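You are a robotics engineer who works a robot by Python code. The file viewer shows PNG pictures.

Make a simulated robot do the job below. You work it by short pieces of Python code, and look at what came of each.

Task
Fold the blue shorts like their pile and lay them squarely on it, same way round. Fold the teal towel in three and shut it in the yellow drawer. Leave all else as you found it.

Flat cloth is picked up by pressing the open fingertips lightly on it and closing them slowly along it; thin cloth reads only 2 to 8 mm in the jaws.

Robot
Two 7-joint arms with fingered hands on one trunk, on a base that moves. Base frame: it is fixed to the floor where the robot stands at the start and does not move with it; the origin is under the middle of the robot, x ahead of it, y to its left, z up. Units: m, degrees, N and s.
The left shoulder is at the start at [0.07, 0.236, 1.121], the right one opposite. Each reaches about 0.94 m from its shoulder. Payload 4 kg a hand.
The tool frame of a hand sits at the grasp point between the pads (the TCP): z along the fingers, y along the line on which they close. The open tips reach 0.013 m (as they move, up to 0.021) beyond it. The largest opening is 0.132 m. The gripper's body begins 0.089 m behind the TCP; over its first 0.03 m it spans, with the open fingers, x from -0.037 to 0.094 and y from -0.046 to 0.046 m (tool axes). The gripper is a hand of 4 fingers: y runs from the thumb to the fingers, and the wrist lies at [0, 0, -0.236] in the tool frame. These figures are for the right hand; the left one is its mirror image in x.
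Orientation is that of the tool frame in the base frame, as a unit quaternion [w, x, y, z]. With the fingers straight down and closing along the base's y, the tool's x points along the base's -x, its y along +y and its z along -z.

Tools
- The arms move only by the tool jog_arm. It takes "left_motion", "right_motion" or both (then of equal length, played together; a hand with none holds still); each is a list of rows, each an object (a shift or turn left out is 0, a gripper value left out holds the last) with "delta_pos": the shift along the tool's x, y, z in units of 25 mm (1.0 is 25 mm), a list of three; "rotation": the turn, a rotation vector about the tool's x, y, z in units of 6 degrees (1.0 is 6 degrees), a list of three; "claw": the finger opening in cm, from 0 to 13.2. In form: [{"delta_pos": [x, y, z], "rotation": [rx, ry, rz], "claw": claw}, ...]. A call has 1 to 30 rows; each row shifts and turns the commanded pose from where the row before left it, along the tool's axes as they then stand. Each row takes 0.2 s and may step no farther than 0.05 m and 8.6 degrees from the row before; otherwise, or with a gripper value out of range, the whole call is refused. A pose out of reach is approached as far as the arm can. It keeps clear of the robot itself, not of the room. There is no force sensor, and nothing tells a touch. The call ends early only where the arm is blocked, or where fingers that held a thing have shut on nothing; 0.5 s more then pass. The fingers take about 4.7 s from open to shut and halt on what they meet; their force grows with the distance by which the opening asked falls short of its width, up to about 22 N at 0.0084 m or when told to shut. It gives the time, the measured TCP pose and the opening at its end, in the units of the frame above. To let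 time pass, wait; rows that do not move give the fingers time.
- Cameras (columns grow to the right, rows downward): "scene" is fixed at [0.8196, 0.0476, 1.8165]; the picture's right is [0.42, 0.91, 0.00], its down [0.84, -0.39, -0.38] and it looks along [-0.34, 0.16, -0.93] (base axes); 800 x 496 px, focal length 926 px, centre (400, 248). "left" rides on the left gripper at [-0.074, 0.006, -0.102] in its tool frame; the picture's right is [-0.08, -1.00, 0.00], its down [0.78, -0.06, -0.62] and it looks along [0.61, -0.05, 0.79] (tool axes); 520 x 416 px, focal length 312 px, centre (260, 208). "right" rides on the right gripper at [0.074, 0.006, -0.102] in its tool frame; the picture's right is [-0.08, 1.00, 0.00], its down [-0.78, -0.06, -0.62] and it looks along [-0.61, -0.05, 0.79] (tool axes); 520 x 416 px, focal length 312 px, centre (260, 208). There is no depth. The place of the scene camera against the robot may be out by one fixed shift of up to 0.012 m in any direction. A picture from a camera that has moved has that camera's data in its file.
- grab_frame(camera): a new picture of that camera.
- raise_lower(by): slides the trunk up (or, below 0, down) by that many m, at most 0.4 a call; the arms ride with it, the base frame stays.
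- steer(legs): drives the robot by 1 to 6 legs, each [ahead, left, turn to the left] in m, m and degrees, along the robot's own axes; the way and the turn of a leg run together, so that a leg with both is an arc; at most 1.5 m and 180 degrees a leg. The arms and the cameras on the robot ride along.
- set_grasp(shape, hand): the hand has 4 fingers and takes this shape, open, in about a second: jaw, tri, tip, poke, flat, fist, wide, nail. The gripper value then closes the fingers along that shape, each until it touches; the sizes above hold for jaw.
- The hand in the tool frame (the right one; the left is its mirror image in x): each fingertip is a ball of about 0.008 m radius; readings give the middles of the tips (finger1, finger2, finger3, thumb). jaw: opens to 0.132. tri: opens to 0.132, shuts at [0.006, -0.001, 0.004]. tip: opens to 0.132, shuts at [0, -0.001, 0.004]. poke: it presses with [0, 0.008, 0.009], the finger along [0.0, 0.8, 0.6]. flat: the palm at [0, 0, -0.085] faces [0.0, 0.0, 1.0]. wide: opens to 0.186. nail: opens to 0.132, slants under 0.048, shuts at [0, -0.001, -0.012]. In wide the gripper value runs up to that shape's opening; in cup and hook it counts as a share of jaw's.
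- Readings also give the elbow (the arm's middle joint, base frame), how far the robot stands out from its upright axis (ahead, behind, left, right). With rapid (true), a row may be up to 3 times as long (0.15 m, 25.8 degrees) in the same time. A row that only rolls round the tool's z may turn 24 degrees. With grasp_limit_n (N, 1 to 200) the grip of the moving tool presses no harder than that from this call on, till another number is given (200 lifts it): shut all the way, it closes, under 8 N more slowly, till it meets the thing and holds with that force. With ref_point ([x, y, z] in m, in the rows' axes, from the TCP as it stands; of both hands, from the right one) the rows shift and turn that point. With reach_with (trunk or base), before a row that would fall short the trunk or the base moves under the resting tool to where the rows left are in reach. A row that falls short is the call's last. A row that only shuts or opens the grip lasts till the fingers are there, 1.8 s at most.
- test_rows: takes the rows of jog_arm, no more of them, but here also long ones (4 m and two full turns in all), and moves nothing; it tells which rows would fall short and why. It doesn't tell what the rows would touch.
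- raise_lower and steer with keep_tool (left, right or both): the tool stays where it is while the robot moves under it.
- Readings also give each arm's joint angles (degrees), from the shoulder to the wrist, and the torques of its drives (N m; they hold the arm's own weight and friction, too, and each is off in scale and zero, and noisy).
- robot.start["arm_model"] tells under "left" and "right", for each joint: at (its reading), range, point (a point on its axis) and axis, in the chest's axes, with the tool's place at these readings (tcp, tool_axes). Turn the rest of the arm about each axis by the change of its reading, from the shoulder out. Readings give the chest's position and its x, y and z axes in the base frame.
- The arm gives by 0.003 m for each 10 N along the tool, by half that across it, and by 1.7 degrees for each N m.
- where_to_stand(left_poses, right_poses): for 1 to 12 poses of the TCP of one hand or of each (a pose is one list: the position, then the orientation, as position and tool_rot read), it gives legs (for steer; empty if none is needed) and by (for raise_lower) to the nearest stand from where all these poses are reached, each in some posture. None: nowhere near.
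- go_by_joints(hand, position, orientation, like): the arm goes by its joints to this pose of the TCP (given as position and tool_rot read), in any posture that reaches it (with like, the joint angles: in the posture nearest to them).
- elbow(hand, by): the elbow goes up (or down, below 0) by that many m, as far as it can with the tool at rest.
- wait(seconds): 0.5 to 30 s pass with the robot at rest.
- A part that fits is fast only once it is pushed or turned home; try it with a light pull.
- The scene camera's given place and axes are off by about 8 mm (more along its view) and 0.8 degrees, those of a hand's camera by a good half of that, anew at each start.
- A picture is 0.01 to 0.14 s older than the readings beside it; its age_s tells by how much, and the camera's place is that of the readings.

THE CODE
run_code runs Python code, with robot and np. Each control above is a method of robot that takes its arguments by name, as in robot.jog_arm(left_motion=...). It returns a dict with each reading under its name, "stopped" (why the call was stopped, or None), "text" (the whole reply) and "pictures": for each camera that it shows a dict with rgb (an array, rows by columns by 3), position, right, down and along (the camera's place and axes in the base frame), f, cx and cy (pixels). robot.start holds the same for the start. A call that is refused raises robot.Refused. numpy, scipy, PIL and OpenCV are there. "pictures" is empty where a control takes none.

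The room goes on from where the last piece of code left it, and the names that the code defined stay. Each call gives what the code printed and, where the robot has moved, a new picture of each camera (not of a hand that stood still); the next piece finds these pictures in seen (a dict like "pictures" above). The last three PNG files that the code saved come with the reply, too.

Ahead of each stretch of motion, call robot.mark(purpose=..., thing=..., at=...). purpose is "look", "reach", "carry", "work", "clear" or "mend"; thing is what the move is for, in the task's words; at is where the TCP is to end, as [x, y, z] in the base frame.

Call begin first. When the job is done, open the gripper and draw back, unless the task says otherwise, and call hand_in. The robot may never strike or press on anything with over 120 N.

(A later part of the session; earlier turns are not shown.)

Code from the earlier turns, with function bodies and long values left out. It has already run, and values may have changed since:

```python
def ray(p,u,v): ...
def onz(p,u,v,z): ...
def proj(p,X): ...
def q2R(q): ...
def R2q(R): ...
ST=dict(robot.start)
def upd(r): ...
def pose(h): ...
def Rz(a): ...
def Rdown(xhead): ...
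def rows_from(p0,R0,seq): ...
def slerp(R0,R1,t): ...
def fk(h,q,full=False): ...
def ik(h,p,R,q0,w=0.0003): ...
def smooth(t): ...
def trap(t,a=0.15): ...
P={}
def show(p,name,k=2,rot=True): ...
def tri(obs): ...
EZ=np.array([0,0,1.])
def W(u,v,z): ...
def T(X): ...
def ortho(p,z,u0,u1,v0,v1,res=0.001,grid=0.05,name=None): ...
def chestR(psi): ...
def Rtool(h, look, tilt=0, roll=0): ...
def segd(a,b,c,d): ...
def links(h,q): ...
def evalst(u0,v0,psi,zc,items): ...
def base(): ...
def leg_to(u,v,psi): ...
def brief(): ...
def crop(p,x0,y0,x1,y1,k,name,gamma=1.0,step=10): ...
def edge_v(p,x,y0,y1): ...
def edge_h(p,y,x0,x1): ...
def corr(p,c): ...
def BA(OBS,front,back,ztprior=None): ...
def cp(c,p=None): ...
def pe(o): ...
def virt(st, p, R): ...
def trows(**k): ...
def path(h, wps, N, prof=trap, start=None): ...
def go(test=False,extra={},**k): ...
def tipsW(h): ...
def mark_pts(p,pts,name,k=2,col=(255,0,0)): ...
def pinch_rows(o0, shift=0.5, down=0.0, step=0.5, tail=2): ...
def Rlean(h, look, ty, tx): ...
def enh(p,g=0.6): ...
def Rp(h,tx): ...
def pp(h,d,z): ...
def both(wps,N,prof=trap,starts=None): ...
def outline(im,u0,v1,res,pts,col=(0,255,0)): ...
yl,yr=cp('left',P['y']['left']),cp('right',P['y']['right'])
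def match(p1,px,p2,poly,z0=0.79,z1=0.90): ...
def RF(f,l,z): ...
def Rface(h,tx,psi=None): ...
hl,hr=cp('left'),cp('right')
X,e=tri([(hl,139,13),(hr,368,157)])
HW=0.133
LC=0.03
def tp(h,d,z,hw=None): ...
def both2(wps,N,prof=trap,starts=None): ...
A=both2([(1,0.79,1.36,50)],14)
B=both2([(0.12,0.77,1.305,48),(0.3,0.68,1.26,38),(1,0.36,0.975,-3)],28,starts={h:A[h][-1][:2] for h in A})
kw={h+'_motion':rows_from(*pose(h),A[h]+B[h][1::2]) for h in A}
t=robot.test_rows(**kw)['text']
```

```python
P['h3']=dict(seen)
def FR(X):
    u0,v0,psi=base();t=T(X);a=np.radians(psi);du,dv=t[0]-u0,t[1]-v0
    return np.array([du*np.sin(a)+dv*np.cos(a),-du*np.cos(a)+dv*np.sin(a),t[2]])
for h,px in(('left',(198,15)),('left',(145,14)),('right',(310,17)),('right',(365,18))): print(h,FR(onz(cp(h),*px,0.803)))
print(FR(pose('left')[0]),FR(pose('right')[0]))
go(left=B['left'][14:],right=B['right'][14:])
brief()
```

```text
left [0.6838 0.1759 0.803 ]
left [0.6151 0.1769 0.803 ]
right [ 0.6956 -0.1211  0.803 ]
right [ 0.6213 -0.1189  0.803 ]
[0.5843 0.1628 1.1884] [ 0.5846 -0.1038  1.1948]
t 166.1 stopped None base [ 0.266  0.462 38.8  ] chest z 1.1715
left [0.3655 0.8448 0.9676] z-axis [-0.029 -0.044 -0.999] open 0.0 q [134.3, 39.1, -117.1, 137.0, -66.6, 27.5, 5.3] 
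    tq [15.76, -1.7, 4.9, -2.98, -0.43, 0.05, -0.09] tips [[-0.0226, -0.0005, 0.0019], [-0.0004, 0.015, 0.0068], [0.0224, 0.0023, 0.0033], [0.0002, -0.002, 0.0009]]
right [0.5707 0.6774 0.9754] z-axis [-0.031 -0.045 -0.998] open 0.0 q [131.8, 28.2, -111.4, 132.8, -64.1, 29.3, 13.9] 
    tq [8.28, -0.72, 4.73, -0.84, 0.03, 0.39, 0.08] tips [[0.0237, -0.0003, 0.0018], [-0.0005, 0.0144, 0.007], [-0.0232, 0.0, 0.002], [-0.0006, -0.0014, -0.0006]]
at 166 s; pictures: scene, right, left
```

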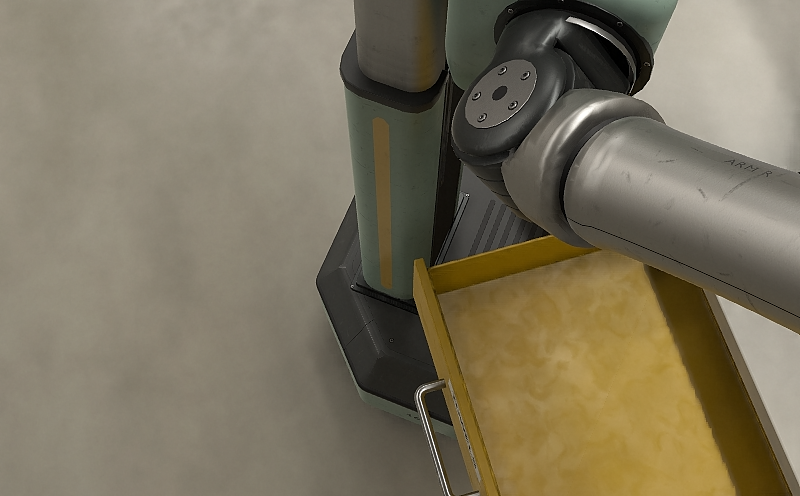

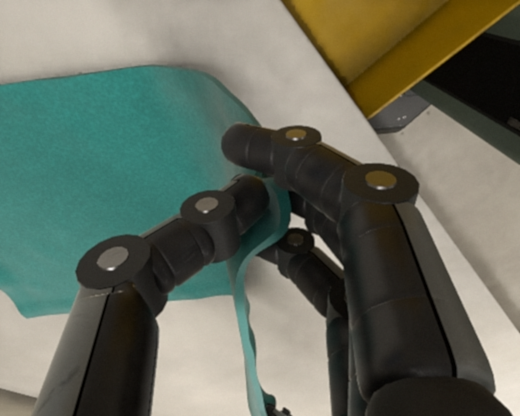

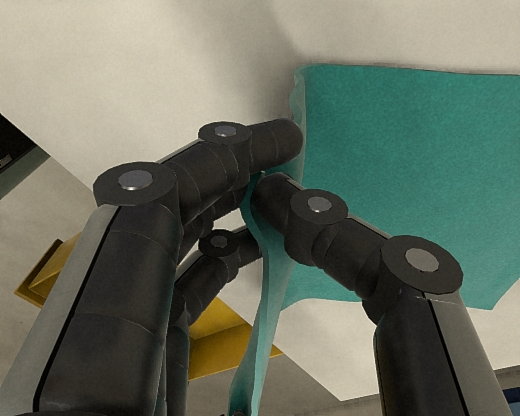

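```python
P['h4']=dict(seen)
print('far-left',FR(onz(cp('right'),24,318,0.803)),'far-right',FR(onz(cp('left'),493,309,0.803)))
print('left edge',FR(onz(cp('left'),519,74,0.803)),FR(onz(cp('left'),330,64,0.803)),'right edge',FR(onz(cp('right'),0,86,0.803)),FR(onz(cp('right'),140,66,0.803)))
print(FR(pose('left')[0]),FR(pose('right')[0]))
# right side edge profile from the right camera (plane l=const) and the left camera
def onl(p,u,v,l):
    d=ray(p,u,v);o=p['position'];f0=FR(o);f1=FR(o+d);t=(l-f0[1])/(f1[1]-f0[1]);return FR(o+d*t)
for px in [(350,302),(320,300),(300,300),(288,307),(280,316),(272,340),(262,375),(256,405)]: print(px,onl(cp('left'),*px,-0.118))
```

```text
far-left [0.7025 0.188  0.803 ] far-right [ 0.6924 -0.1221  0.803 ]
left edge [0.5533 0.1782 0.803 ] [0.4056 0.1747 0.803 ] right edge [ 0.557  -0.1184  0.803 ] [ 0.4401 -0.1234  0.803 ]
[0.3609 0.1622 0.9676] [ 0.359  -0.1025  0.9754]
(350, 302) [ 0.4909 -0.118   0.8121]
(320, 300) [ 0.4502 -0.118   0.8124]
(300, 300) [ 0.423  -0.118   0.8148]
(288, 307) [ 0.4065 -0.118   0.827 ]
(280, 316) [ 0.3959 -0.118   0.8412]
(272, 340) [ 0.3861 -0.118   0.8741]
(262, 375) [ 0.3758 -0.118   0.915 ]
(256, 405) [ 0.3708 -0.118   0.9446]
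at 166 s; pictures: none, as the robot has not moved
```

```python
Cf=both2([(0.2,0.385,0.94,-8),(0.5,0.445,0.912,-18),(0.78,0.495,0.868,-29),(1,0.521,0.829,-35)],18)
robot.mark(purpose='work',thing='teal towel',at=tp('right',0.521,0.829).tolist())
go(**Cf)
brief()
```

```text
TEST: right hand would fall short: row 17 (row 17: joint 3, 5 at its end (1 is at the shoulder); short by 0.004 m and 1.0 degrees; the last pose is in reach with the trunk moved by -0.15 m; with reach_with the robot looks for a place from which the rows are in reach)
t 166.1 stopped None base [ 0.266  0.462 38.8  ] chest z 1.1715
left [0.3655 0.8448 0.9676] z-axis [-0.029 -0.044 -0.999] open 0.0 q [134.3, 39.1, -117.1, 137.0, -66.6, 27.5, 5.3] 
    tq [15.76, -1.7, 4.9, -2.98, -0.43, 0.05, -0.09] tips [[-0.0226, -0.0005, 0.0019], [-0.0004, 0.015, 0.0068], [0.0224, 0.0023, 0.0033], [0.0002, -0.002, 0.0009]]
right [0.5707 0.6774 0.9754] z-axis [-0.031 -0.045 -0.998] open 0.0 q [131.8, 28.2, -111.4, 132.8, -64.1, 29.3, 13.9] 
    tq [8.28, -0.72, 4.73, -0.84, 0.03, 0.39, 0.08] tips [[0.0237, -0.0003, 0.0018], [-0.0005, 0.0144, 0.007], [-0.0232, 0.0, 0.002], [-0.0006, -0.0014, -0.0006]]
at 166 s; pictures: scene
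```

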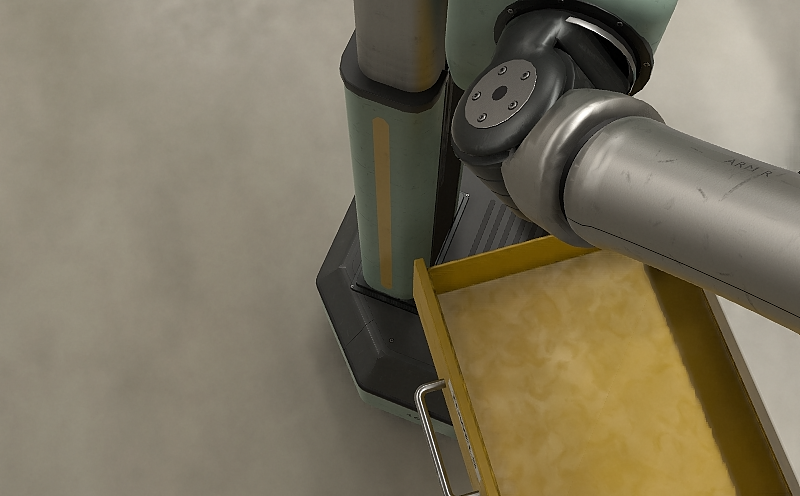

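```python
Cf=both2([(0.2,0.385,0.94,-7),(0.5,0.445,0.912,-15),(0.78,0.495,0.868,-23),(1,0.521,0.829,-28)],18)
robot.mark(purpose='work',thing='teal towel',at=tp('right',0.521,0.829).tolist())
go(**Cf)
brief()
```

```text
t 170.5 stopped None base [ 0.266  0.462 38.8  ] chest z 1.1704
left [0.4649 0.9697 0.8213] z-axis [-0.296 -0.361 -0.884] open 0.0 q [105.2, 9.5, -138.0, 69.8, -70.1, 52.2, -38.9] 
    tq [28.67, 0.87, 4.27, -2.85, -0.58, 0.16, 0.01] tips [[-0.0226, -0.0005, 0.0019], [-0.0004, 0.015, 0.0068], [0.0224, 0.0023, 0.0033], [-0.0001, -0.0011, 0.0001]]
right [0.6732 0.8046 0.8291] z-axis [-0.295 -0.364 -0.883] open 0.0 q [105.3, 1.6, -137.8, 66.2, -67.3, 56.8, -33.1] 
    tq [13.95, -0.08, 3.74, -1.22, -0.42, 0.66, 0.04] tips [[0.0237, -0.0003, 0.0018], [-0.0005, 0.0144, 0.007], [-0.0232, 0.0, 0.002], [-0.0006, -0.0014, -0.0006]]
at 170 s; pictures: scene, right, left
```

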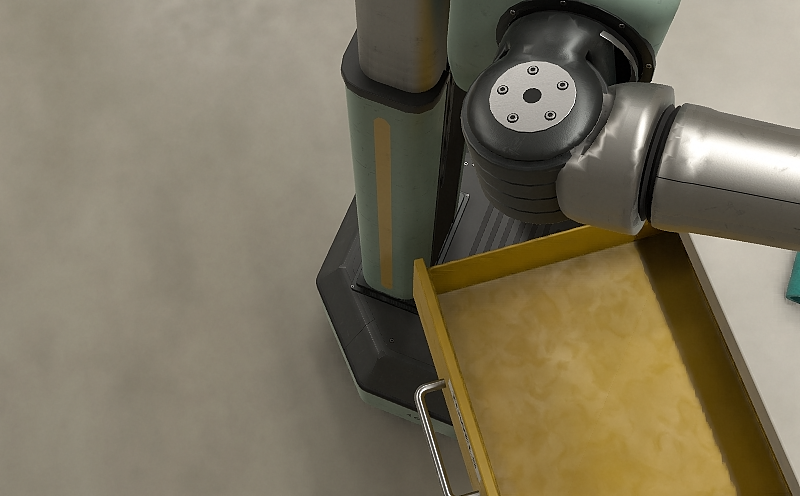

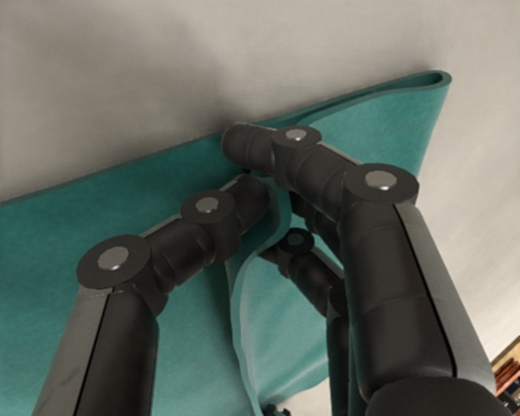

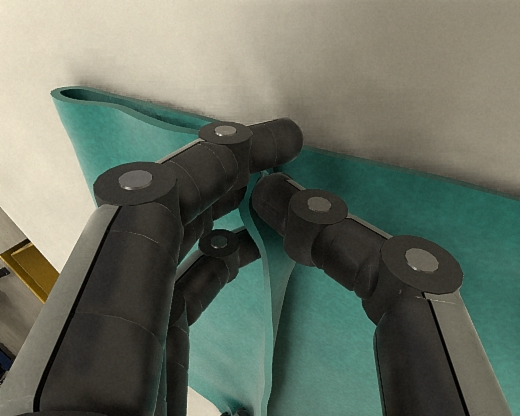

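```python
P['h5']=dict(seen)
print('fold L',FR(onz(cp('left'),50,92,0.81)),'fold R',FR(onz(cp('right'),452,77,0.81)),'scene',FR(onz(cp('scene'),785,296,0.81)))
print('side L',FR(onz(cp('left'),519,197,0.803)),'side R',FR(onz(cp('right'),0,203,0.803)))
print(FR(pose('left')[0]),FR(pose('right')[0]))
```

```text
fold L [0.3807 0.1735 0.81  ] fold R [ 0.3837 -0.1229  0.81  ] scene [ 0.3818 -0.1235  0.81  ]
side L [0.6005 0.182  0.803 ] side R [ 0.6029 -0.1208  0.803 ]
[0.5205 0.1631 0.8213] [ 0.5224 -0.1027  0.8291]
at 170 s; pictures: none, as the robot has not moved
```

```python
LL={'left':0.156,'right':-0.097};ZO={'left':-0.007,'right':0.0}
def tq(h,d,z,dl=0): return RF(d,LL[h]+(dl if h=='left' else -dl),z+ZO[h])
robot.mark(purpose='clear',thing='teal towel',at=tq('right',0.56,0.87).tolist())
seqs={}
for h in('left','right'):
    p,R=pose(h);fw=RF(1,0,0)-RF(0,0,0)
    s1=path(h,[(1,p+fw*0.004+EZ*0.005,R,(0.6,3.0))],6,lambda t:t)
    seqs[h]=s1
go(**seqs)
robot.mark(purpose='reach',thing='teal towel',at=tq('right',0.668,0.85).tolist())
seqs={h:path(h,[(0.3,tq(h,0.545,0.868),Rface(h,-20)),(0.7,tq(h,0.62,0.88),Rface(h,-4)),(1,tq(h,0.668,0.85),Rface(h,0))],13) for h in('left','right')}
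go(**seqs)
brief()
```

```text
t 175.3 stopped None base [ 0.266  0.462 38.8  ] chest z 1.1714
left [0.5623 1.0804 0.8421] z-axis [-0.004 -0.005 -1.   ] open 0.0306 q [104.5, 11.2, -128.6, 60.6, -64.8, 29.6, -38.5] 
    tq [29.79, -0.24, 4.57, -2.99, 0.01, -0.18, -0.05] tips [[-0.023, 0.0223, 0.0054], [0.0004, 0.0227, 0.0051], [0.0228, 0.0231, 0.0054], [-0.0002, -0.0239, 0.0029]]
right [0.7601 0.9225 0.8504] z-axis [-0.003  0.003 -1.   ] open 0.0301 q [104.7, 2.9, -129.4, 56.5, -63.9, 32.9, -33.8] 
    tq [15.18, -0.25, 4.11, -2.17, 0.31, 0.37, 0.02] tips [[0.0231, 0.0227, 0.0054], [0.0001, 0.0226, 0.0058], [-0.0226, 0.0227, 0.0059], [-0.0003, -0.0249, 0.0041]]
at 175 s; pictures: scene, right, left
```

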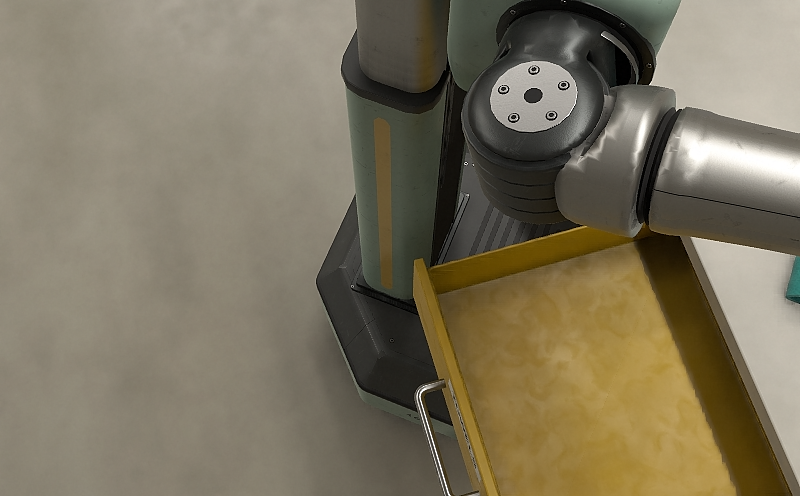

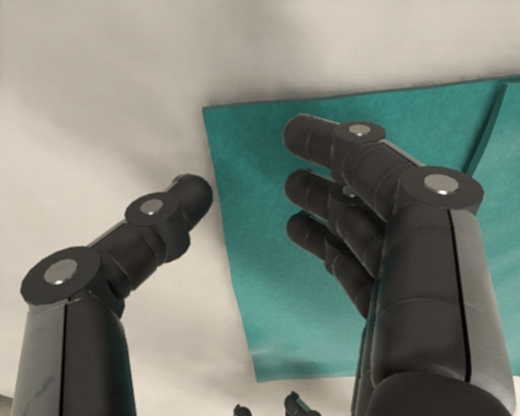

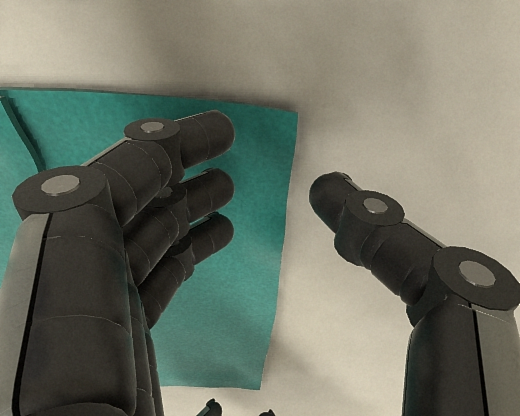

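```python
P['h6']=dict(seen)
print('L corner',FR(onz(cp('left'),298,112,0.797)),'flap edge',FR(onz(cp('left'),2,92,0.801)),FR(onz(cp('left'),40,165,0.801)),'R corner from L',FR(onz(cp('left'),260,389,0.797)))
print('R corner',FR(onz(cp('right'),202,107,0.804)),'flap edge',FR(onz(cp('right'),503,83,0.808)),FR(onz(cp('right'),470,170,0.808)),'L corner from R',FR(onz(cp('right'),256,382,0.804)))
print('edge at L',FR(onz(cp('left'),293,160,0.797)),'edge at R',FR(onz(cp('right'),209,155,0.804)))
print(FR(pose('left')[0]),FR(pose('right')[0]))
```

```text
L corner [0.6828 0.1743 0.797 ] flap edge [0.5489 0.1766 0.801 ] [0.5519 0.1392 0.801 ] R corner from L [ 0.6846 -0.1381  0.797 ]
R corner [ 0.6889 -0.1217  0.804 ] flap edge [ 0.553  -0.1238  0.808 ] [ 0.5524 -0.079   0.808 ] L corner from R [0.6875 0.1743 0.804 ]
edge at L [0.6838 0.1482 0.797 ] edge at R [ 0.6901 -0.096   0.804 ]
[0.6678 0.1565 0.8421] [ 0.6687 -0.0966  0.8504]
at 175 s; pictures: none, as the robot has not moved
```

```python
DD={'left':0.658,'right':0.663}
robot.mark(purpose='reach',thing='teal towel',at=tq('right',0.663,0.815).tolist())
go(**{h:path(h,[(1,tq(h,DD[h],0.8155,-0.003),Rface(h,0))],6,smooth) for h in('left','right')})
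brief()
```

```text
t 176.9 stopped None base [ 0.266  0.462 38.8  ] chest z 1.172
left [0.5592 1.071  0.8103] z-axis [-0.001  0.002 -1.   ] open 0.0306 q [100.3, 12.8, -124.8, 62.0, -65.1, 23.4, -38.2] 
    tq [27.64, -0.91, 4.9, -2.31, -0.04, 0.01, -0.15] tips [[-0.023, 0.0223, 0.0054], [0.0004, 0.0227, 0.0051], [0.023, 0.0225, 0.0058], [-0.0002, -0.0239, 0.0029]]
right [0.755  0.9191 0.8181] z-axis [ 0.007 -0.004 -1.   ] open 0.0304 q [100.5, 3.2, -126.8, 55.6, -64.7, 28.0, -34.4] 
    tq [12.79, -1.2, 3.72, -0.24, 0.38, 0.52, -0.01] tips [[0.0224, 0.0218, 0.0052], [0.0001, 0.022, 0.005], [-0.0228, 0.0219, 0.0044], [-0.0003, -0.0244, 0.0036]]
at 177 s; pictures: scene, right, left
```

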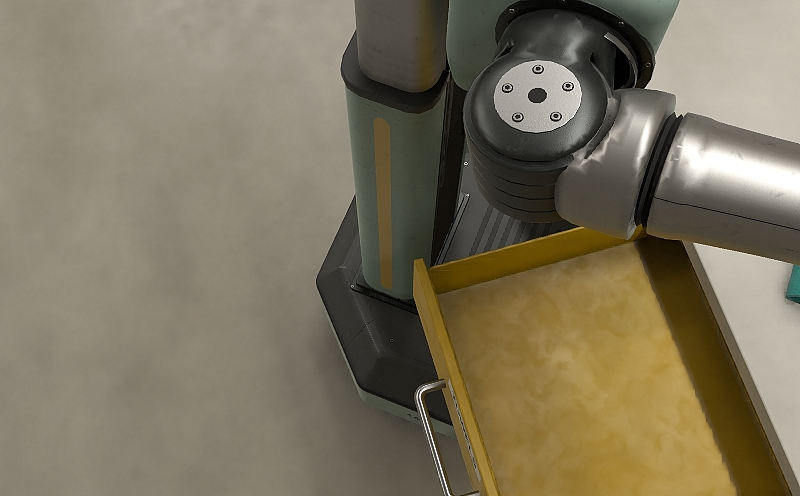

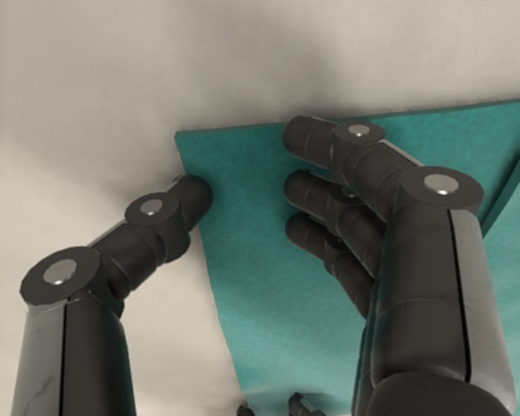

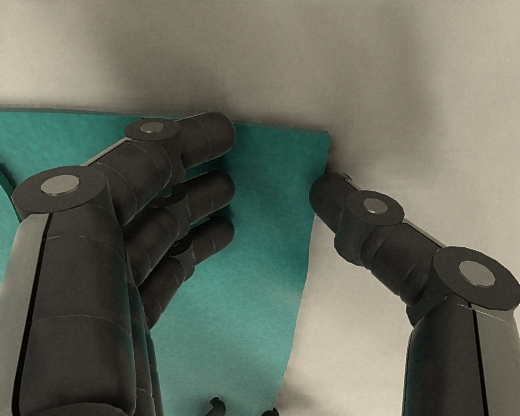

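```python
robot.mark(purpose='reach',thing='teal towel',at=tq('right',0.65,0.816).tolist())
upd(robot.jog_arm(left_motion=pinch_rows(3,0.4,0.0005,0.375),right_motion=pinch_rows(3,0.4,0.0,0.375),grasp_limit_n=16))
brief()
P['h7']=dict(seen)
```

```text
t 179.4 stopped None base [ 0.266  0.462 38.8  ] chest z 1.1719
left [0.552  1.0621 0.8095] z-axis [ 0.001  0.004 -1.   ] open 0.0061 q [100.8, 14.8, -123.7, 66.5, -65.1, 21.2, -36.3] 
    tq [26.32, -0.68, 4.37, -2.2, -0.37, 0.12, -0.13] tips [[-0.0229, 0.0039, 0.0024], [-0.0001, 0.0122, 0.0032], [0.0235, 0.0033, 0.0017], [0.0005, -0.0044, -0.0008]]
right [0.747  0.9101 0.8176] z-axis [ 0.003 -0.003 -1.   ] open 0.0061 q [101.1, 5.3, -125.1, 60.5, -64.8, 25.6, -32.4] 
    tq [12.82, -0.42, 3.69, -0.46, -0.07, 0.43, 0.0] tips [[0.0228, 0.0025, 0.002], [-0.0001, 0.0127, 0.0047], [-0.022, 0.0041, 0.0034], [0.0006, -0.0055, 0.0001]]
at 179 s; pictures: scene, right, left
```

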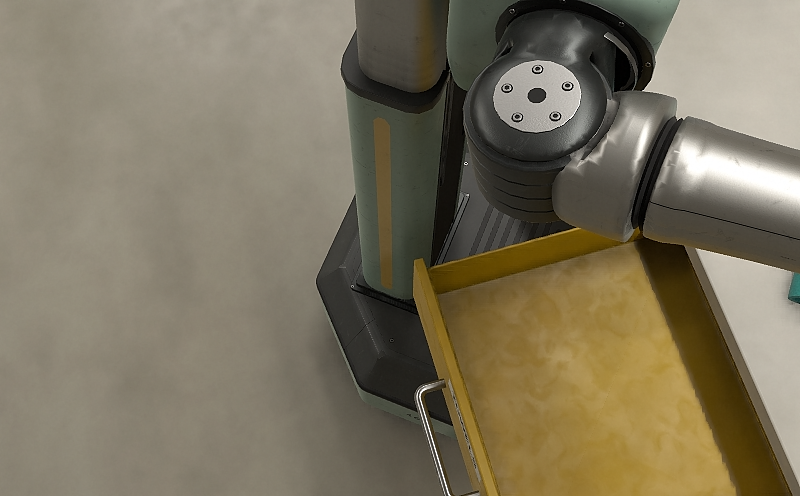

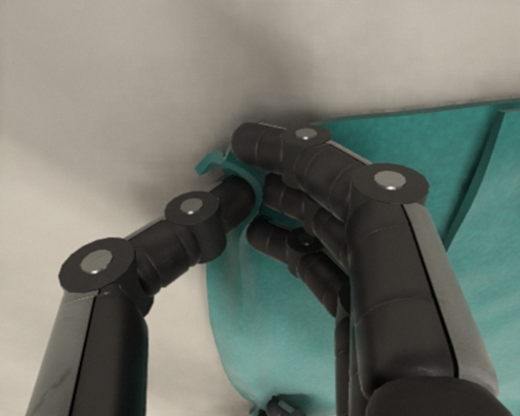

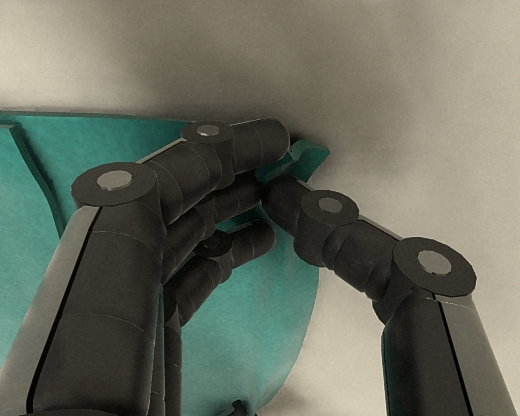

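```python
def both3(wps,N,prof=trap,dl=-0.002):
    return {h:path(h,[(w[0],tq(h,w[1],w[2],dl),Rface(h,w[3]))+tuple(w[4:]) for w in wps],N,prof) for h in('left','right')}
robot.mark(purpose='work',thing='teal towel',at=tq('right',0.44,0.842).tolist())
for tl_ in (45,38,30):
    F2=both3([(0.2,0.632,0.862,6),(0.48,0.565,0.902,tl_*0.45),(0.76,0.495,0.888,tl_*0.8),(1,0.44,0.842,tl_)],22)
    if go(**F2): break
brief()
P['h8']=dict(seen)
```

```text
STOPPED stopped in row 9 (left hand): the held thing left the tool; the commanded pose is now the measured one
t 182.0 stopped stopped in row 9 (left hand): the held thing left the tool; the commanded pose is now the measured one base [ 0.266  0.462 38.8  ] chest z 1.1718
left [0.5168 1.0201 0.8849] z-axis [ 0.161  0.196 -0.967] open 0.0 q [111.4, 30.5, -116.9, 102.4, -65.7, 0.6, -19.3] 
    tq [24.75, -0.85, 6.3, -1.76, 0.2, -0.42, -0.13] tips [[-0.0231, 0.0044, 0.0038], [-0.0002, 0.0091, 0.0065], [0.023, 0.0058, 0.005], [0.0001, -0.0051, 0.0023]]
right [0.7112 0.8634 0.8916] z-axis [ 0.154  0.196 -0.968] open 0.0004 q [111.9, 20.9, -116.3, 98.6, -65.4, 3.2, -13.5] 
    tq [12.67, -0.21, 6.63, -0.41, 0.39, 0.09, 0.0] tips [[0.0231, -0.0002, 0.0014], [-0.0008, 0.013, 0.0062], [-0.023, 0.0011, 0.0019], [-0.0002, -0.0055, 0.0011]]
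at 182 s; pictures: scene, right, left
```

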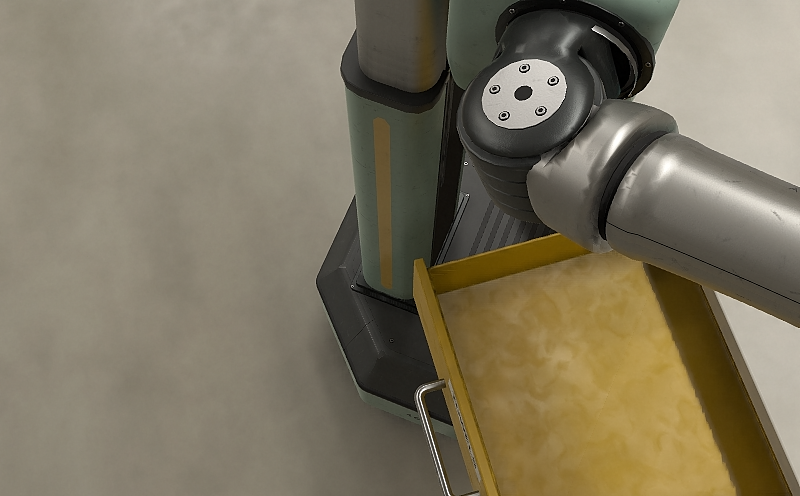

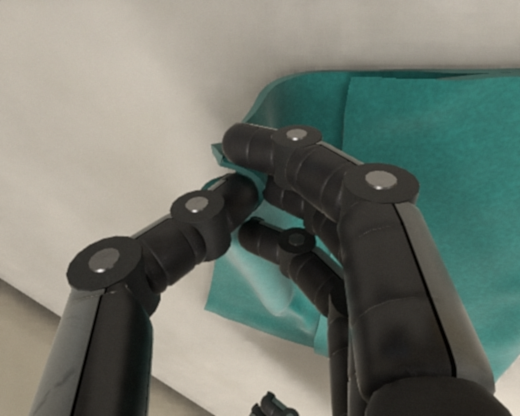

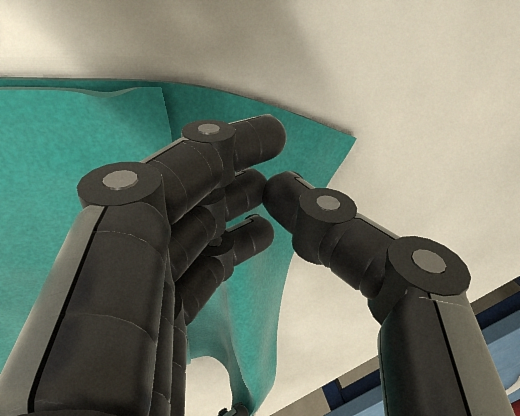

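```python
P['h9']=dict(seen)
l_,r_=cp('left'),cp('right')
X,e=tri([(l_,356,138),(r_,205,309)]);print('corner',FR(X),e)
for n,px in dict(corner=(356,138),e1=(325,185),e2=(293,255),e3=(278,320),s1=(300,115),s2=(230,92),s3=(170,82),s4=(5,76),flapc=(162,87),flape=(168,125)).items(): print(n,FR(onz(l_,*px,0.798)))
print('right cam: flap corner',FR(onz(r_,349,78,0.808)),'side',FR(onz(r_,519,69,0.805)),FR(onz(r_,310,70,0.805)))
crop(seen['right'],170,50,420,400,3,'a.png',0.7,20)
print(FR(pose('left')[0]),FR(pose('right')[0]))
```

```text
corner [0.6876 0.1321 0.8024] [array([3.7, 0.8]), array([ 2.3, -0.8])]
corner [0.6875 0.1306 0.798 ]
e1 [0.6709 0.0913 0.798 ]
e2 [0.6541 0.0144 0.798 ]
e3 [ 0.6502 -0.0927  0.798 ]
s1 [0.6409 0.1502 0.798 ]
s2 [0.5946 0.1663 0.798 ]
s3 [0.5614 0.1726 0.798 ]
s4 [0.4854 0.177  0.798 ]
flapc [0.5569 0.1701 0.798 ]
flape [0.5574 0.1481 0.798 ]
right cam: flap corner [ 0.5571 -0.1218  0.808 ] side [ 0.4799 -0.1253  0.805 ] [ 0.5782 -0.1251  0.805 ]
[0.5922 0.1542 0.8849] [ 0.5919 -0.0956  0.8916]
at 182 s; pictures: a.png
```

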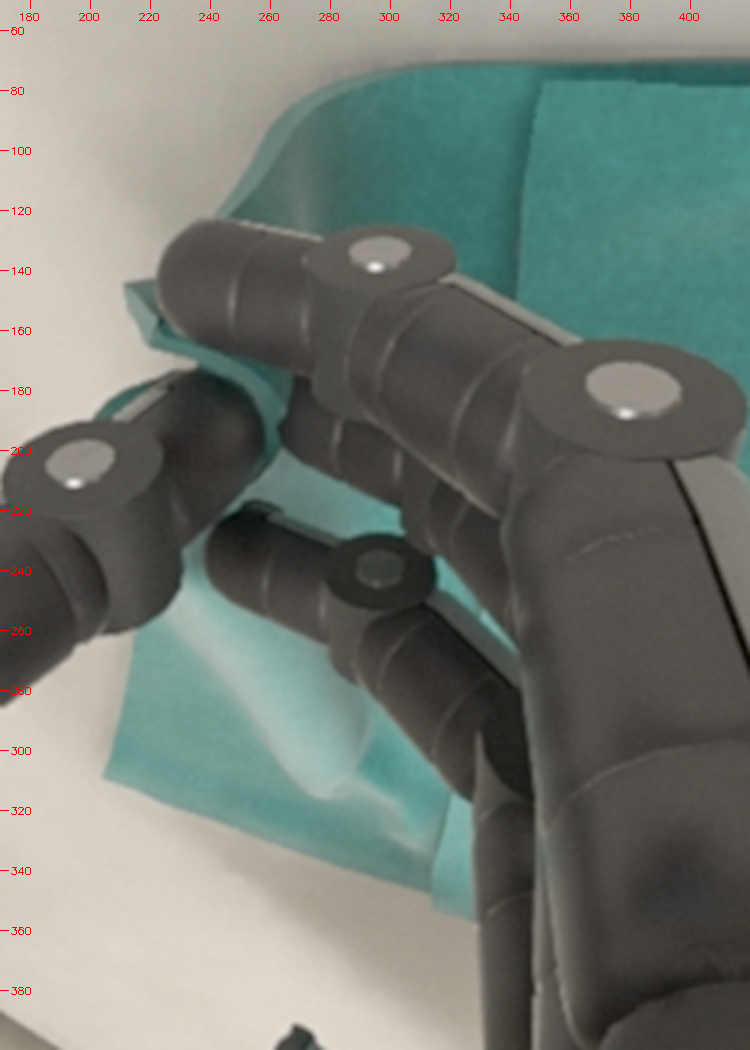

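```python
RLc=Rz(-20)@Rface('left',0)
robot.mark(purpose='mend',thing='teal towel',at=RF(0.644,0.127,0.808).tolist())
go(left=path('left',[(0.55,RF(0.638,0.132,0.85),slerp(pose('left')[1],RLc,0.9),4.0),(1,RF(0.644,0.127,0.8075),RLc,4.0)],11))
brief()
```

```text
t 185.0 stopped None base [ 0.266  0.462 38.8  ] chest z 1.172
left [0.5704 1.0439 0.8103] z-axis [-0.001  0.003 -1.   ] open 0.0403 q [101.2, 11.6, -124.5, 65.9, -64.3, 22.5, -53.5] 
    tq [24.47, -0.55, 4.42, -2.52, 0.65, -0.06, -0.09] tips [[-0.0231, 0.0285, 0.0049], [-0.0001, 0.0274, 0.0047], [0.0231, 0.0281, 0.0053], [0.0001, -0.0291, 0.0028]]
right [0.7114 0.8631 0.8914] z-axis [ 0.154  0.196 -0.968] open 0.0 q [111.8, 20.8, -116.3, 98.6, -65.4, 3.2, -13.6] 
    tq [12.46, -0.94, 6.26, -0.5, 0.46, 0.11, -0.02] tips [[0.0231, -0.0002, 0.0014], [-0.0008, 0.013, 0.0062], [-0.0227, 0.0, 0.0023], [0.0001, -0.0048, 0.0018]]
at 185 s; pictures: scene, left
```

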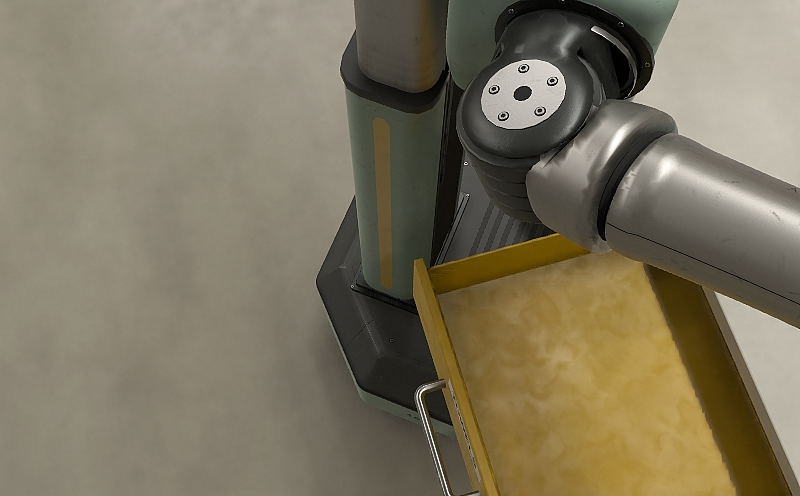

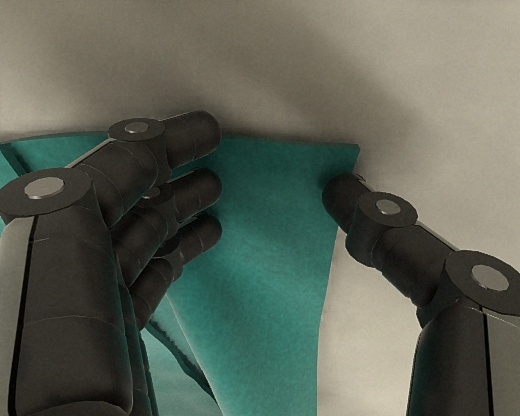

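```python
robot.mark(purpose='mend',thing='teal towel',at=RF(0.626,0.134,0.809).tolist())
upd(robot.jog_arm(left_motion=pinch_rows(4,0.5,0.0,0.4),grasp_limit_n=200))
brief()
crop(seen['left'],150,90,400,330,4,'a.png',0.6,20)
```

```text
t 187.6 stopped None base [ 0.266  0.462 38.8  ] chest z 1.1719
left [0.5549 1.0339 0.81  ] z-axis [-0.     0.004 -1.   ] open 0.0076 q [102.0, 15.2, -123.2, 72.7, -64.2, 19.3, -51.1] 
    tq [24.97, -0.28, 4.49, -1.73, -0.54, 0.01, -0.07] tips [[-0.023, 0.0017, 0.0017], [0.0, 0.014, 0.0055], [0.0223, 0.0053, 0.0016], [-0.0002, -0.0058, -0.0001]]
right [0.7117 0.8631 0.8913] z-axis [ 0.154  0.194 -0.969] open 0.0 q [111.8, 20.9, -116.3, 98.6, -65.4, 3.2, -13.6] 
    tq [12.91, -0.33, 6.33, -0.18, 0.37, 0.05, 0.11] tips [[0.0231, -0.0002, 0.0014], [-0.0008, 0.013, 0.0062], [-0.0227, 0.0, 0.0023], [0.0001, -0.0048, 0.0018]]
at 188 s; pictures: scene, left, a.png
```

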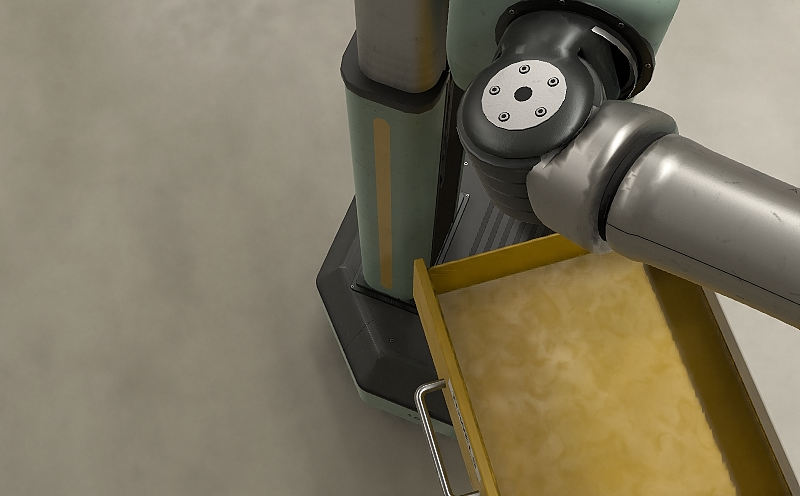

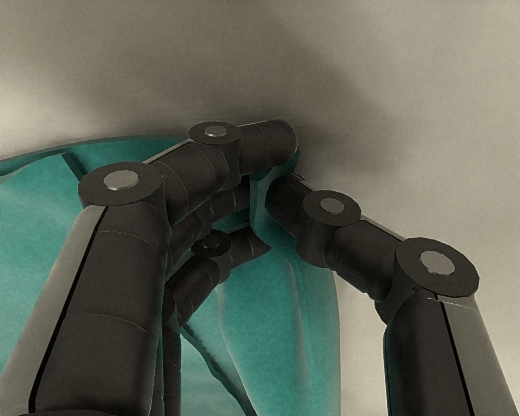

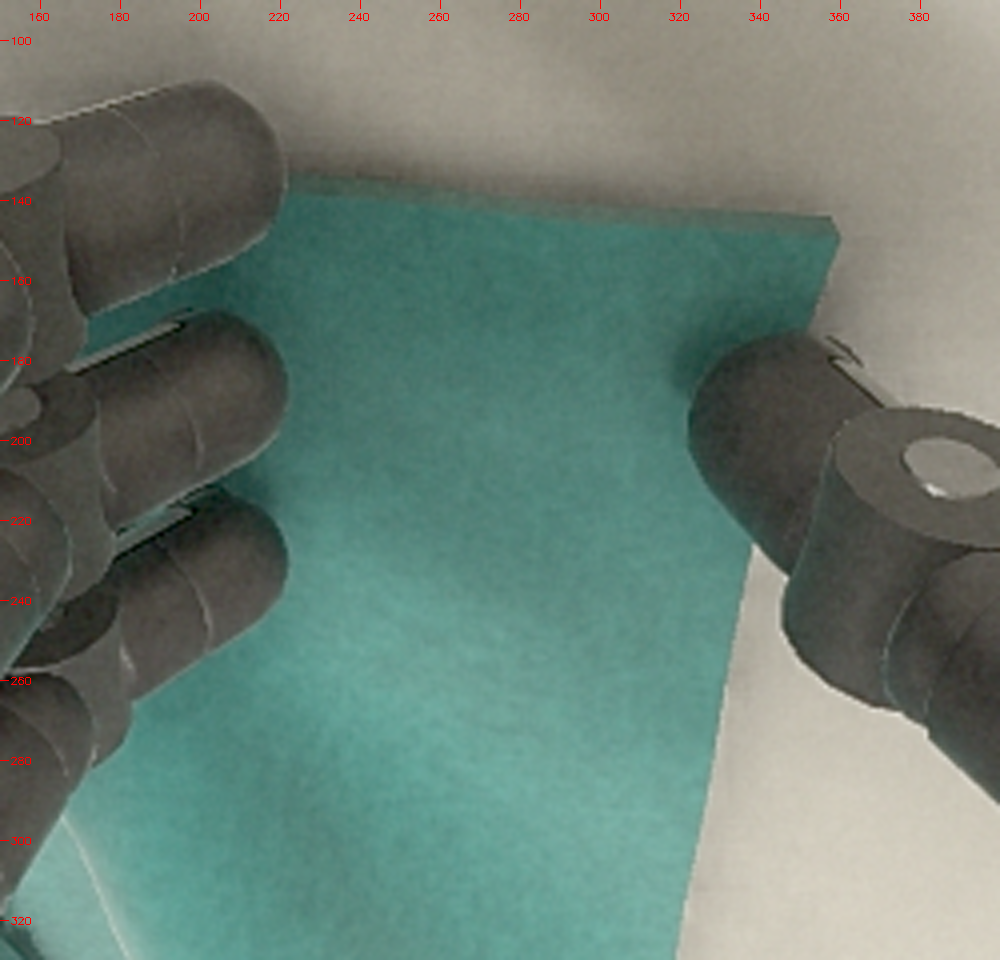

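```python
robot.mark(purpose='work',thing='teal towel',at=RF(0.445,-0.097,0.842).tolist())
go(left=path('left',[(0.4,RF(0.618,0.143,0.845),Rz(-14)@Rface('left',4)),(1,RF(0.585,0.16,0.878),Rface('left',14))],9))
if ST['stopped'] is None:
    for tl_ in (45,38,30):
        F2={}
        for h,l,dz,dd_ in(('left',0.161,-0.007,0.007),('right',-0.098,0,0)):
            F2[h]=path(h,[(0.3,RF(0.545+dd_/2,l,0.893+dz-dd_),Rface(h,14+(tl_-14)*0.3)),(0.65,RF(0.49+dd_,l,0.878+dz-dd_/2),Rface(h,14+(tl_-14)*0.7)),(1,RF(0.445+dd_,l,0.842+dz),Rface(h,tl_))],15)
        if go(**F2): break
brief()
```

```text
t 193.6 stopped None base [ 0.266  0.462 38.8  ] chest z 1.1715
left [0.4252 0.9148 0.8352] z-axis [ 0.446  0.545 -0.71 ] open 0.0016 q [108.1, 10.9, -137.8, 142.4, -80.6, -57.3, 49.0] 
    tq [20.12, 0.75, 2.0, 0.83, -2.32, 0.43, -0.03] tips [[-0.0226, -0.0014, 0.0013], [-0.0005, 0.0139, 0.0062], [0.0232, 0.0036, 0.0023], [-0.0005, -0.0051, 0.001]]
right [0.6199 0.7489 0.8426] z-axis [ 0.44   0.55  -0.709] open 0.0 q [114.3, -9.1, -135.6, 139.2, -77.9, -45.0, 61.6] 
    tq [8.67, 1.54, 0.91, 3.77, -1.79, 1.03, 0.09] tips [[0.0235, -0.0007, 0.0023], [-0.0008, 0.013, 0.0062], [-0.0233, 0.0004, 0.0023], [0.0001, -0.0048, 0.0018]]
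at 194 s; pictures: scene, right, left
```

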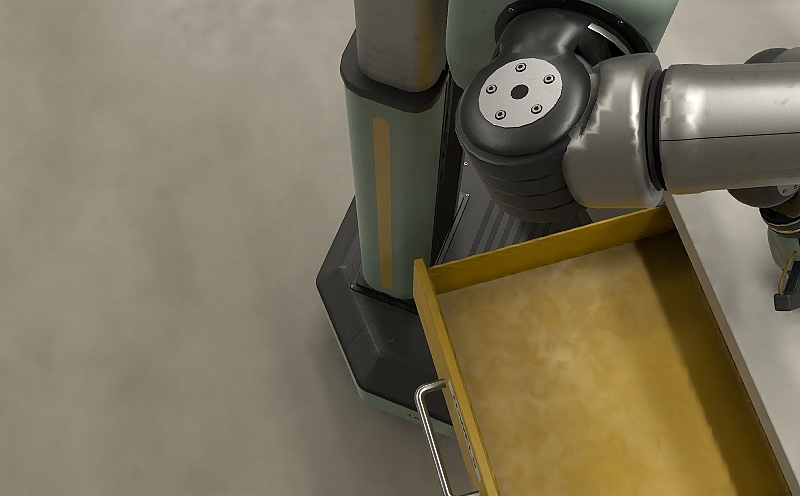

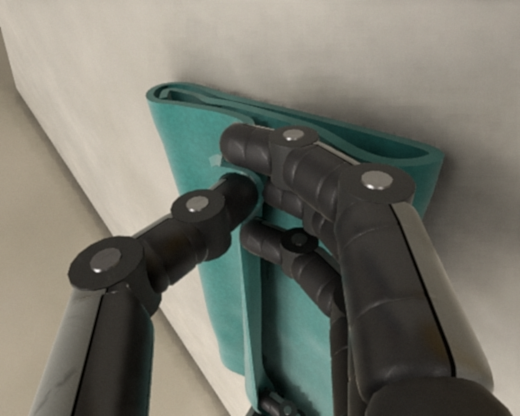

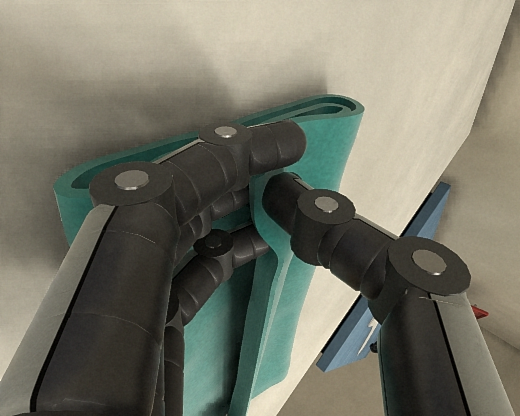

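```python
P['h10']=dict(seen)
l_,r_=cp('left'),cp('right')
print('L: near fold',onl(l_,54,188,0.177),'far fold',onl(l_,364,106,0.177))
print('R: near fold',onl(r_,445,155,-0.123),'far fold',onl(r_,146,95,-0.123))
print('R edge corner',onl(r_,210,160,-0.121))
crop(seen['left'],30,70,400,416,3,'a.png',0.6,20)
crop(seen['right'],120,60,470,416,3,'b.png',0.7,20)
print(FR(pose('left')[0]),FR(pose('right')[0]))
```

```text
L: near fold [0.3899 0.177  0.8078] far fold [0.5311 0.177  0.8291]
R: near fold [ 0.3884 -0.123   0.8082] far fold [ 0.5298 -0.123   0.8329]
R edge corner [ 0.4481 -0.121   0.8536]
[0.4529 0.1595 0.8352] [ 0.4455 -0.0961  0.8426]
at 194 s; pictures: a.png, b.png
```

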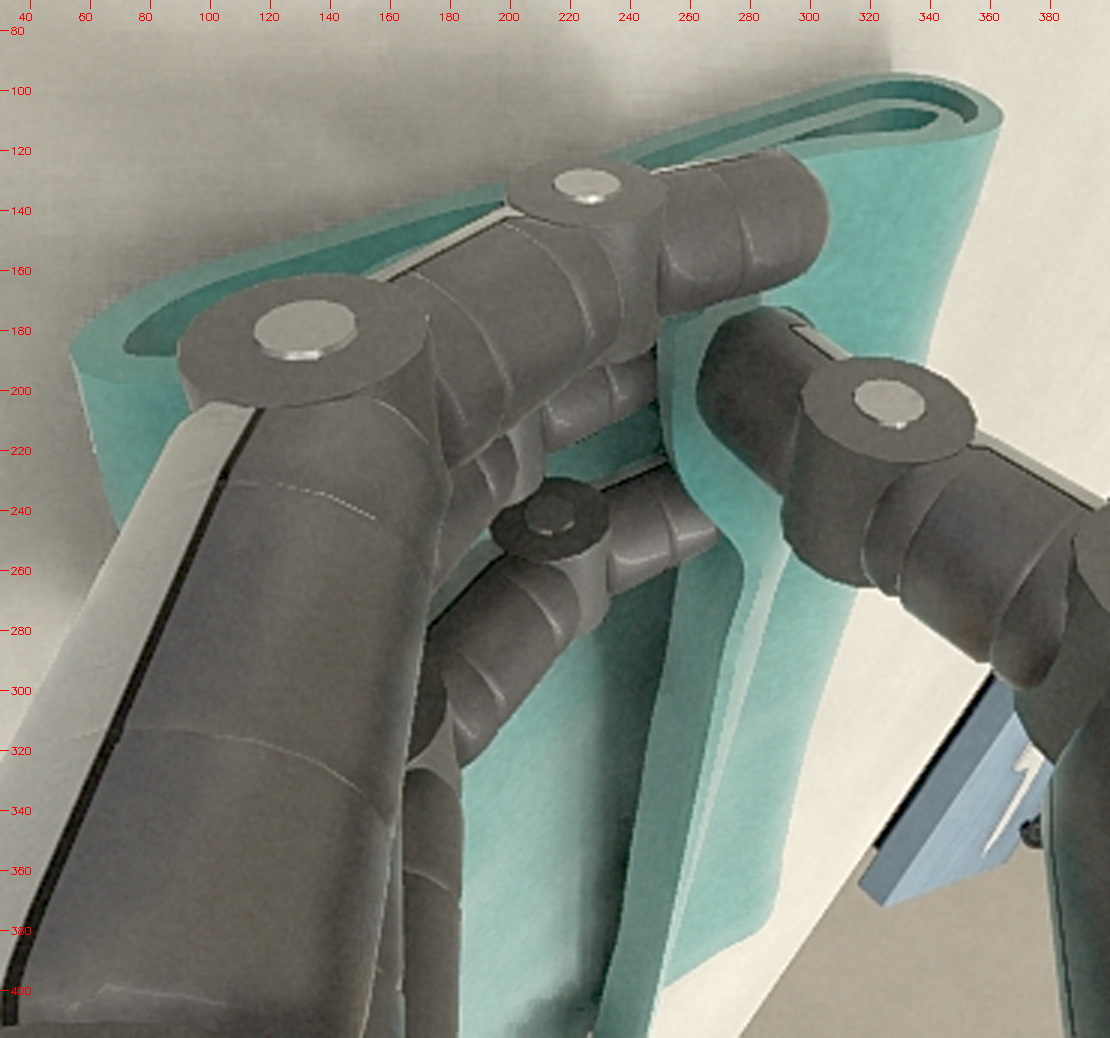

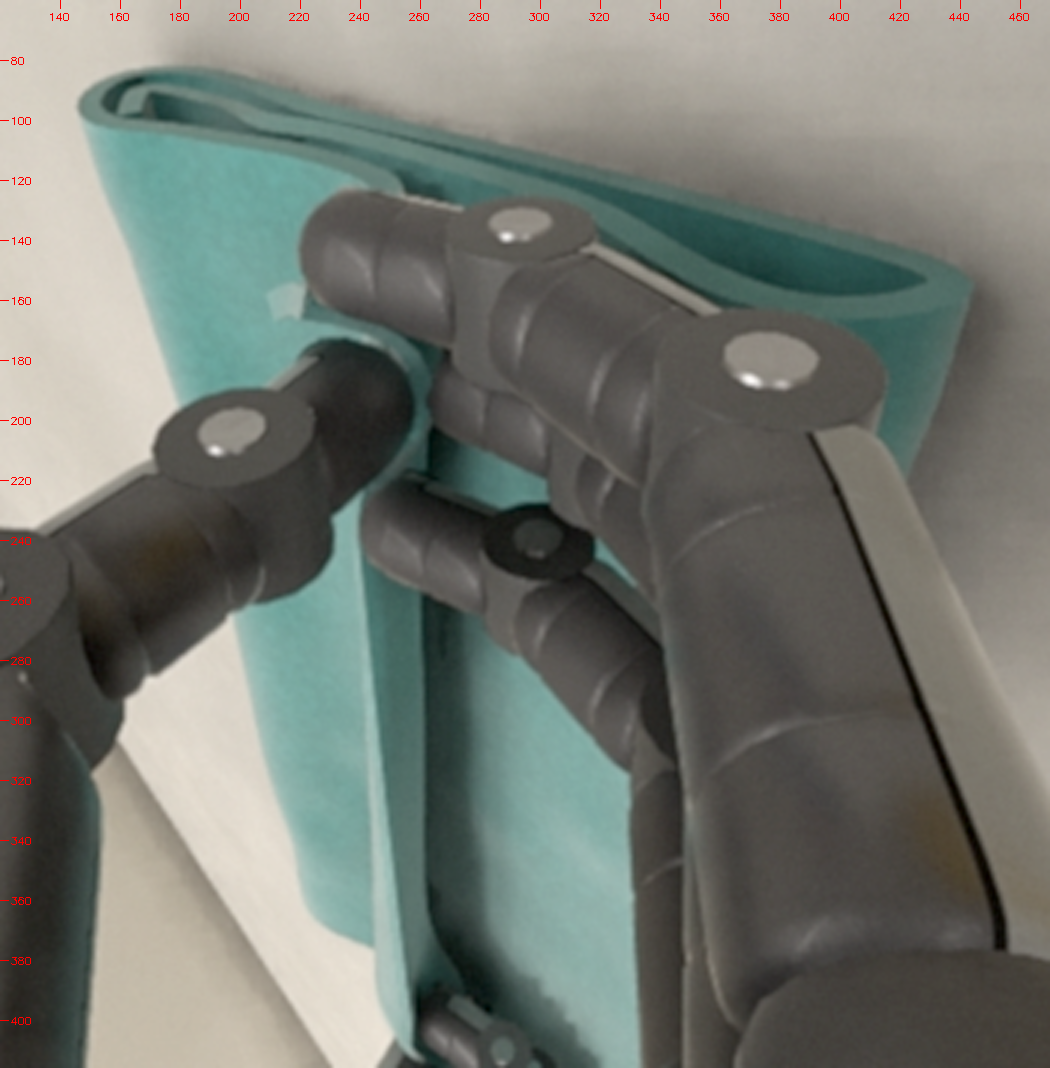

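```python
robot.mark(purpose='clear',thing='teal towel',at=RF(0.40,-0.096,0.87).tolist())
fw=RF(1,0,0)-RF(0,0,0)
for tl_ in (22,15,8):
    seqs={}
    for h in('left','right'):
        p,R=pose(h)
        s1=path(h,[(1,p-fw*0.003+EZ*0.002,R,(0.6,1.8))],4,lambda t:t)
        s2=path(h,[(0.6,p-fw*0.032+EZ*0.004,Rface(h,(45+tl_)/2-4),3.0),(1,p-fw*0.048+EZ*0.028,Rface(h,tl_),4.0)],9,start=s1[-1][:2])
        seqs[h]=s1+s2
    if go(**seqs): break
brief()
```

```text
TEST: left hand would fall short: row 13 (row 13: joint 4, 5 at its end (1 is at the shoulder); short by 0.006 m and 1.0 degrees; the last pose is in reach with the trunk moved by 0.05 m; with reach_with the robot looks for a place from which the rows are in reach)
t 197.3 stopped None base [ 0.266  0.462 38.8  ] chest z 1.1716
left [0.3938 0.8773 0.8627] z-axis [ 0.157  0.206 -0.966] open 0.0383 q [118.0, 34.1, -122.8, 140.8, -65.6, -12.1, 11.1] 
    tq [17.78, -2.21, 5.13, -1.23, -0.19, -0.39, -0.13] tips [[-0.0222, 0.0286, 0.0052], [0.0001, 0.0279, 0.0049], [0.0229, 0.0279, 0.0054], [0.001, -0.0297, 0.0036]]
right [0.5909 0.7098 0.8695] z-axis [ 0.167  0.2   -0.965] open 0.0392 q [123.8, 17.2, -124.2, 137.9, -57.8, -7.7, 23.4] 
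    tq [9.22, -0.14, 4.92, 1.33, -0.07, 0.21, 0.14] tips [[0.0229, 0.0285, 0.0045], [-0.0002, 0.0276, 0.0057], [-0.0231, 0.0279, 0.0055], [-0.0003, -0.0294, 0.0043]]
at 197 s; pictures: scene, right, left
```

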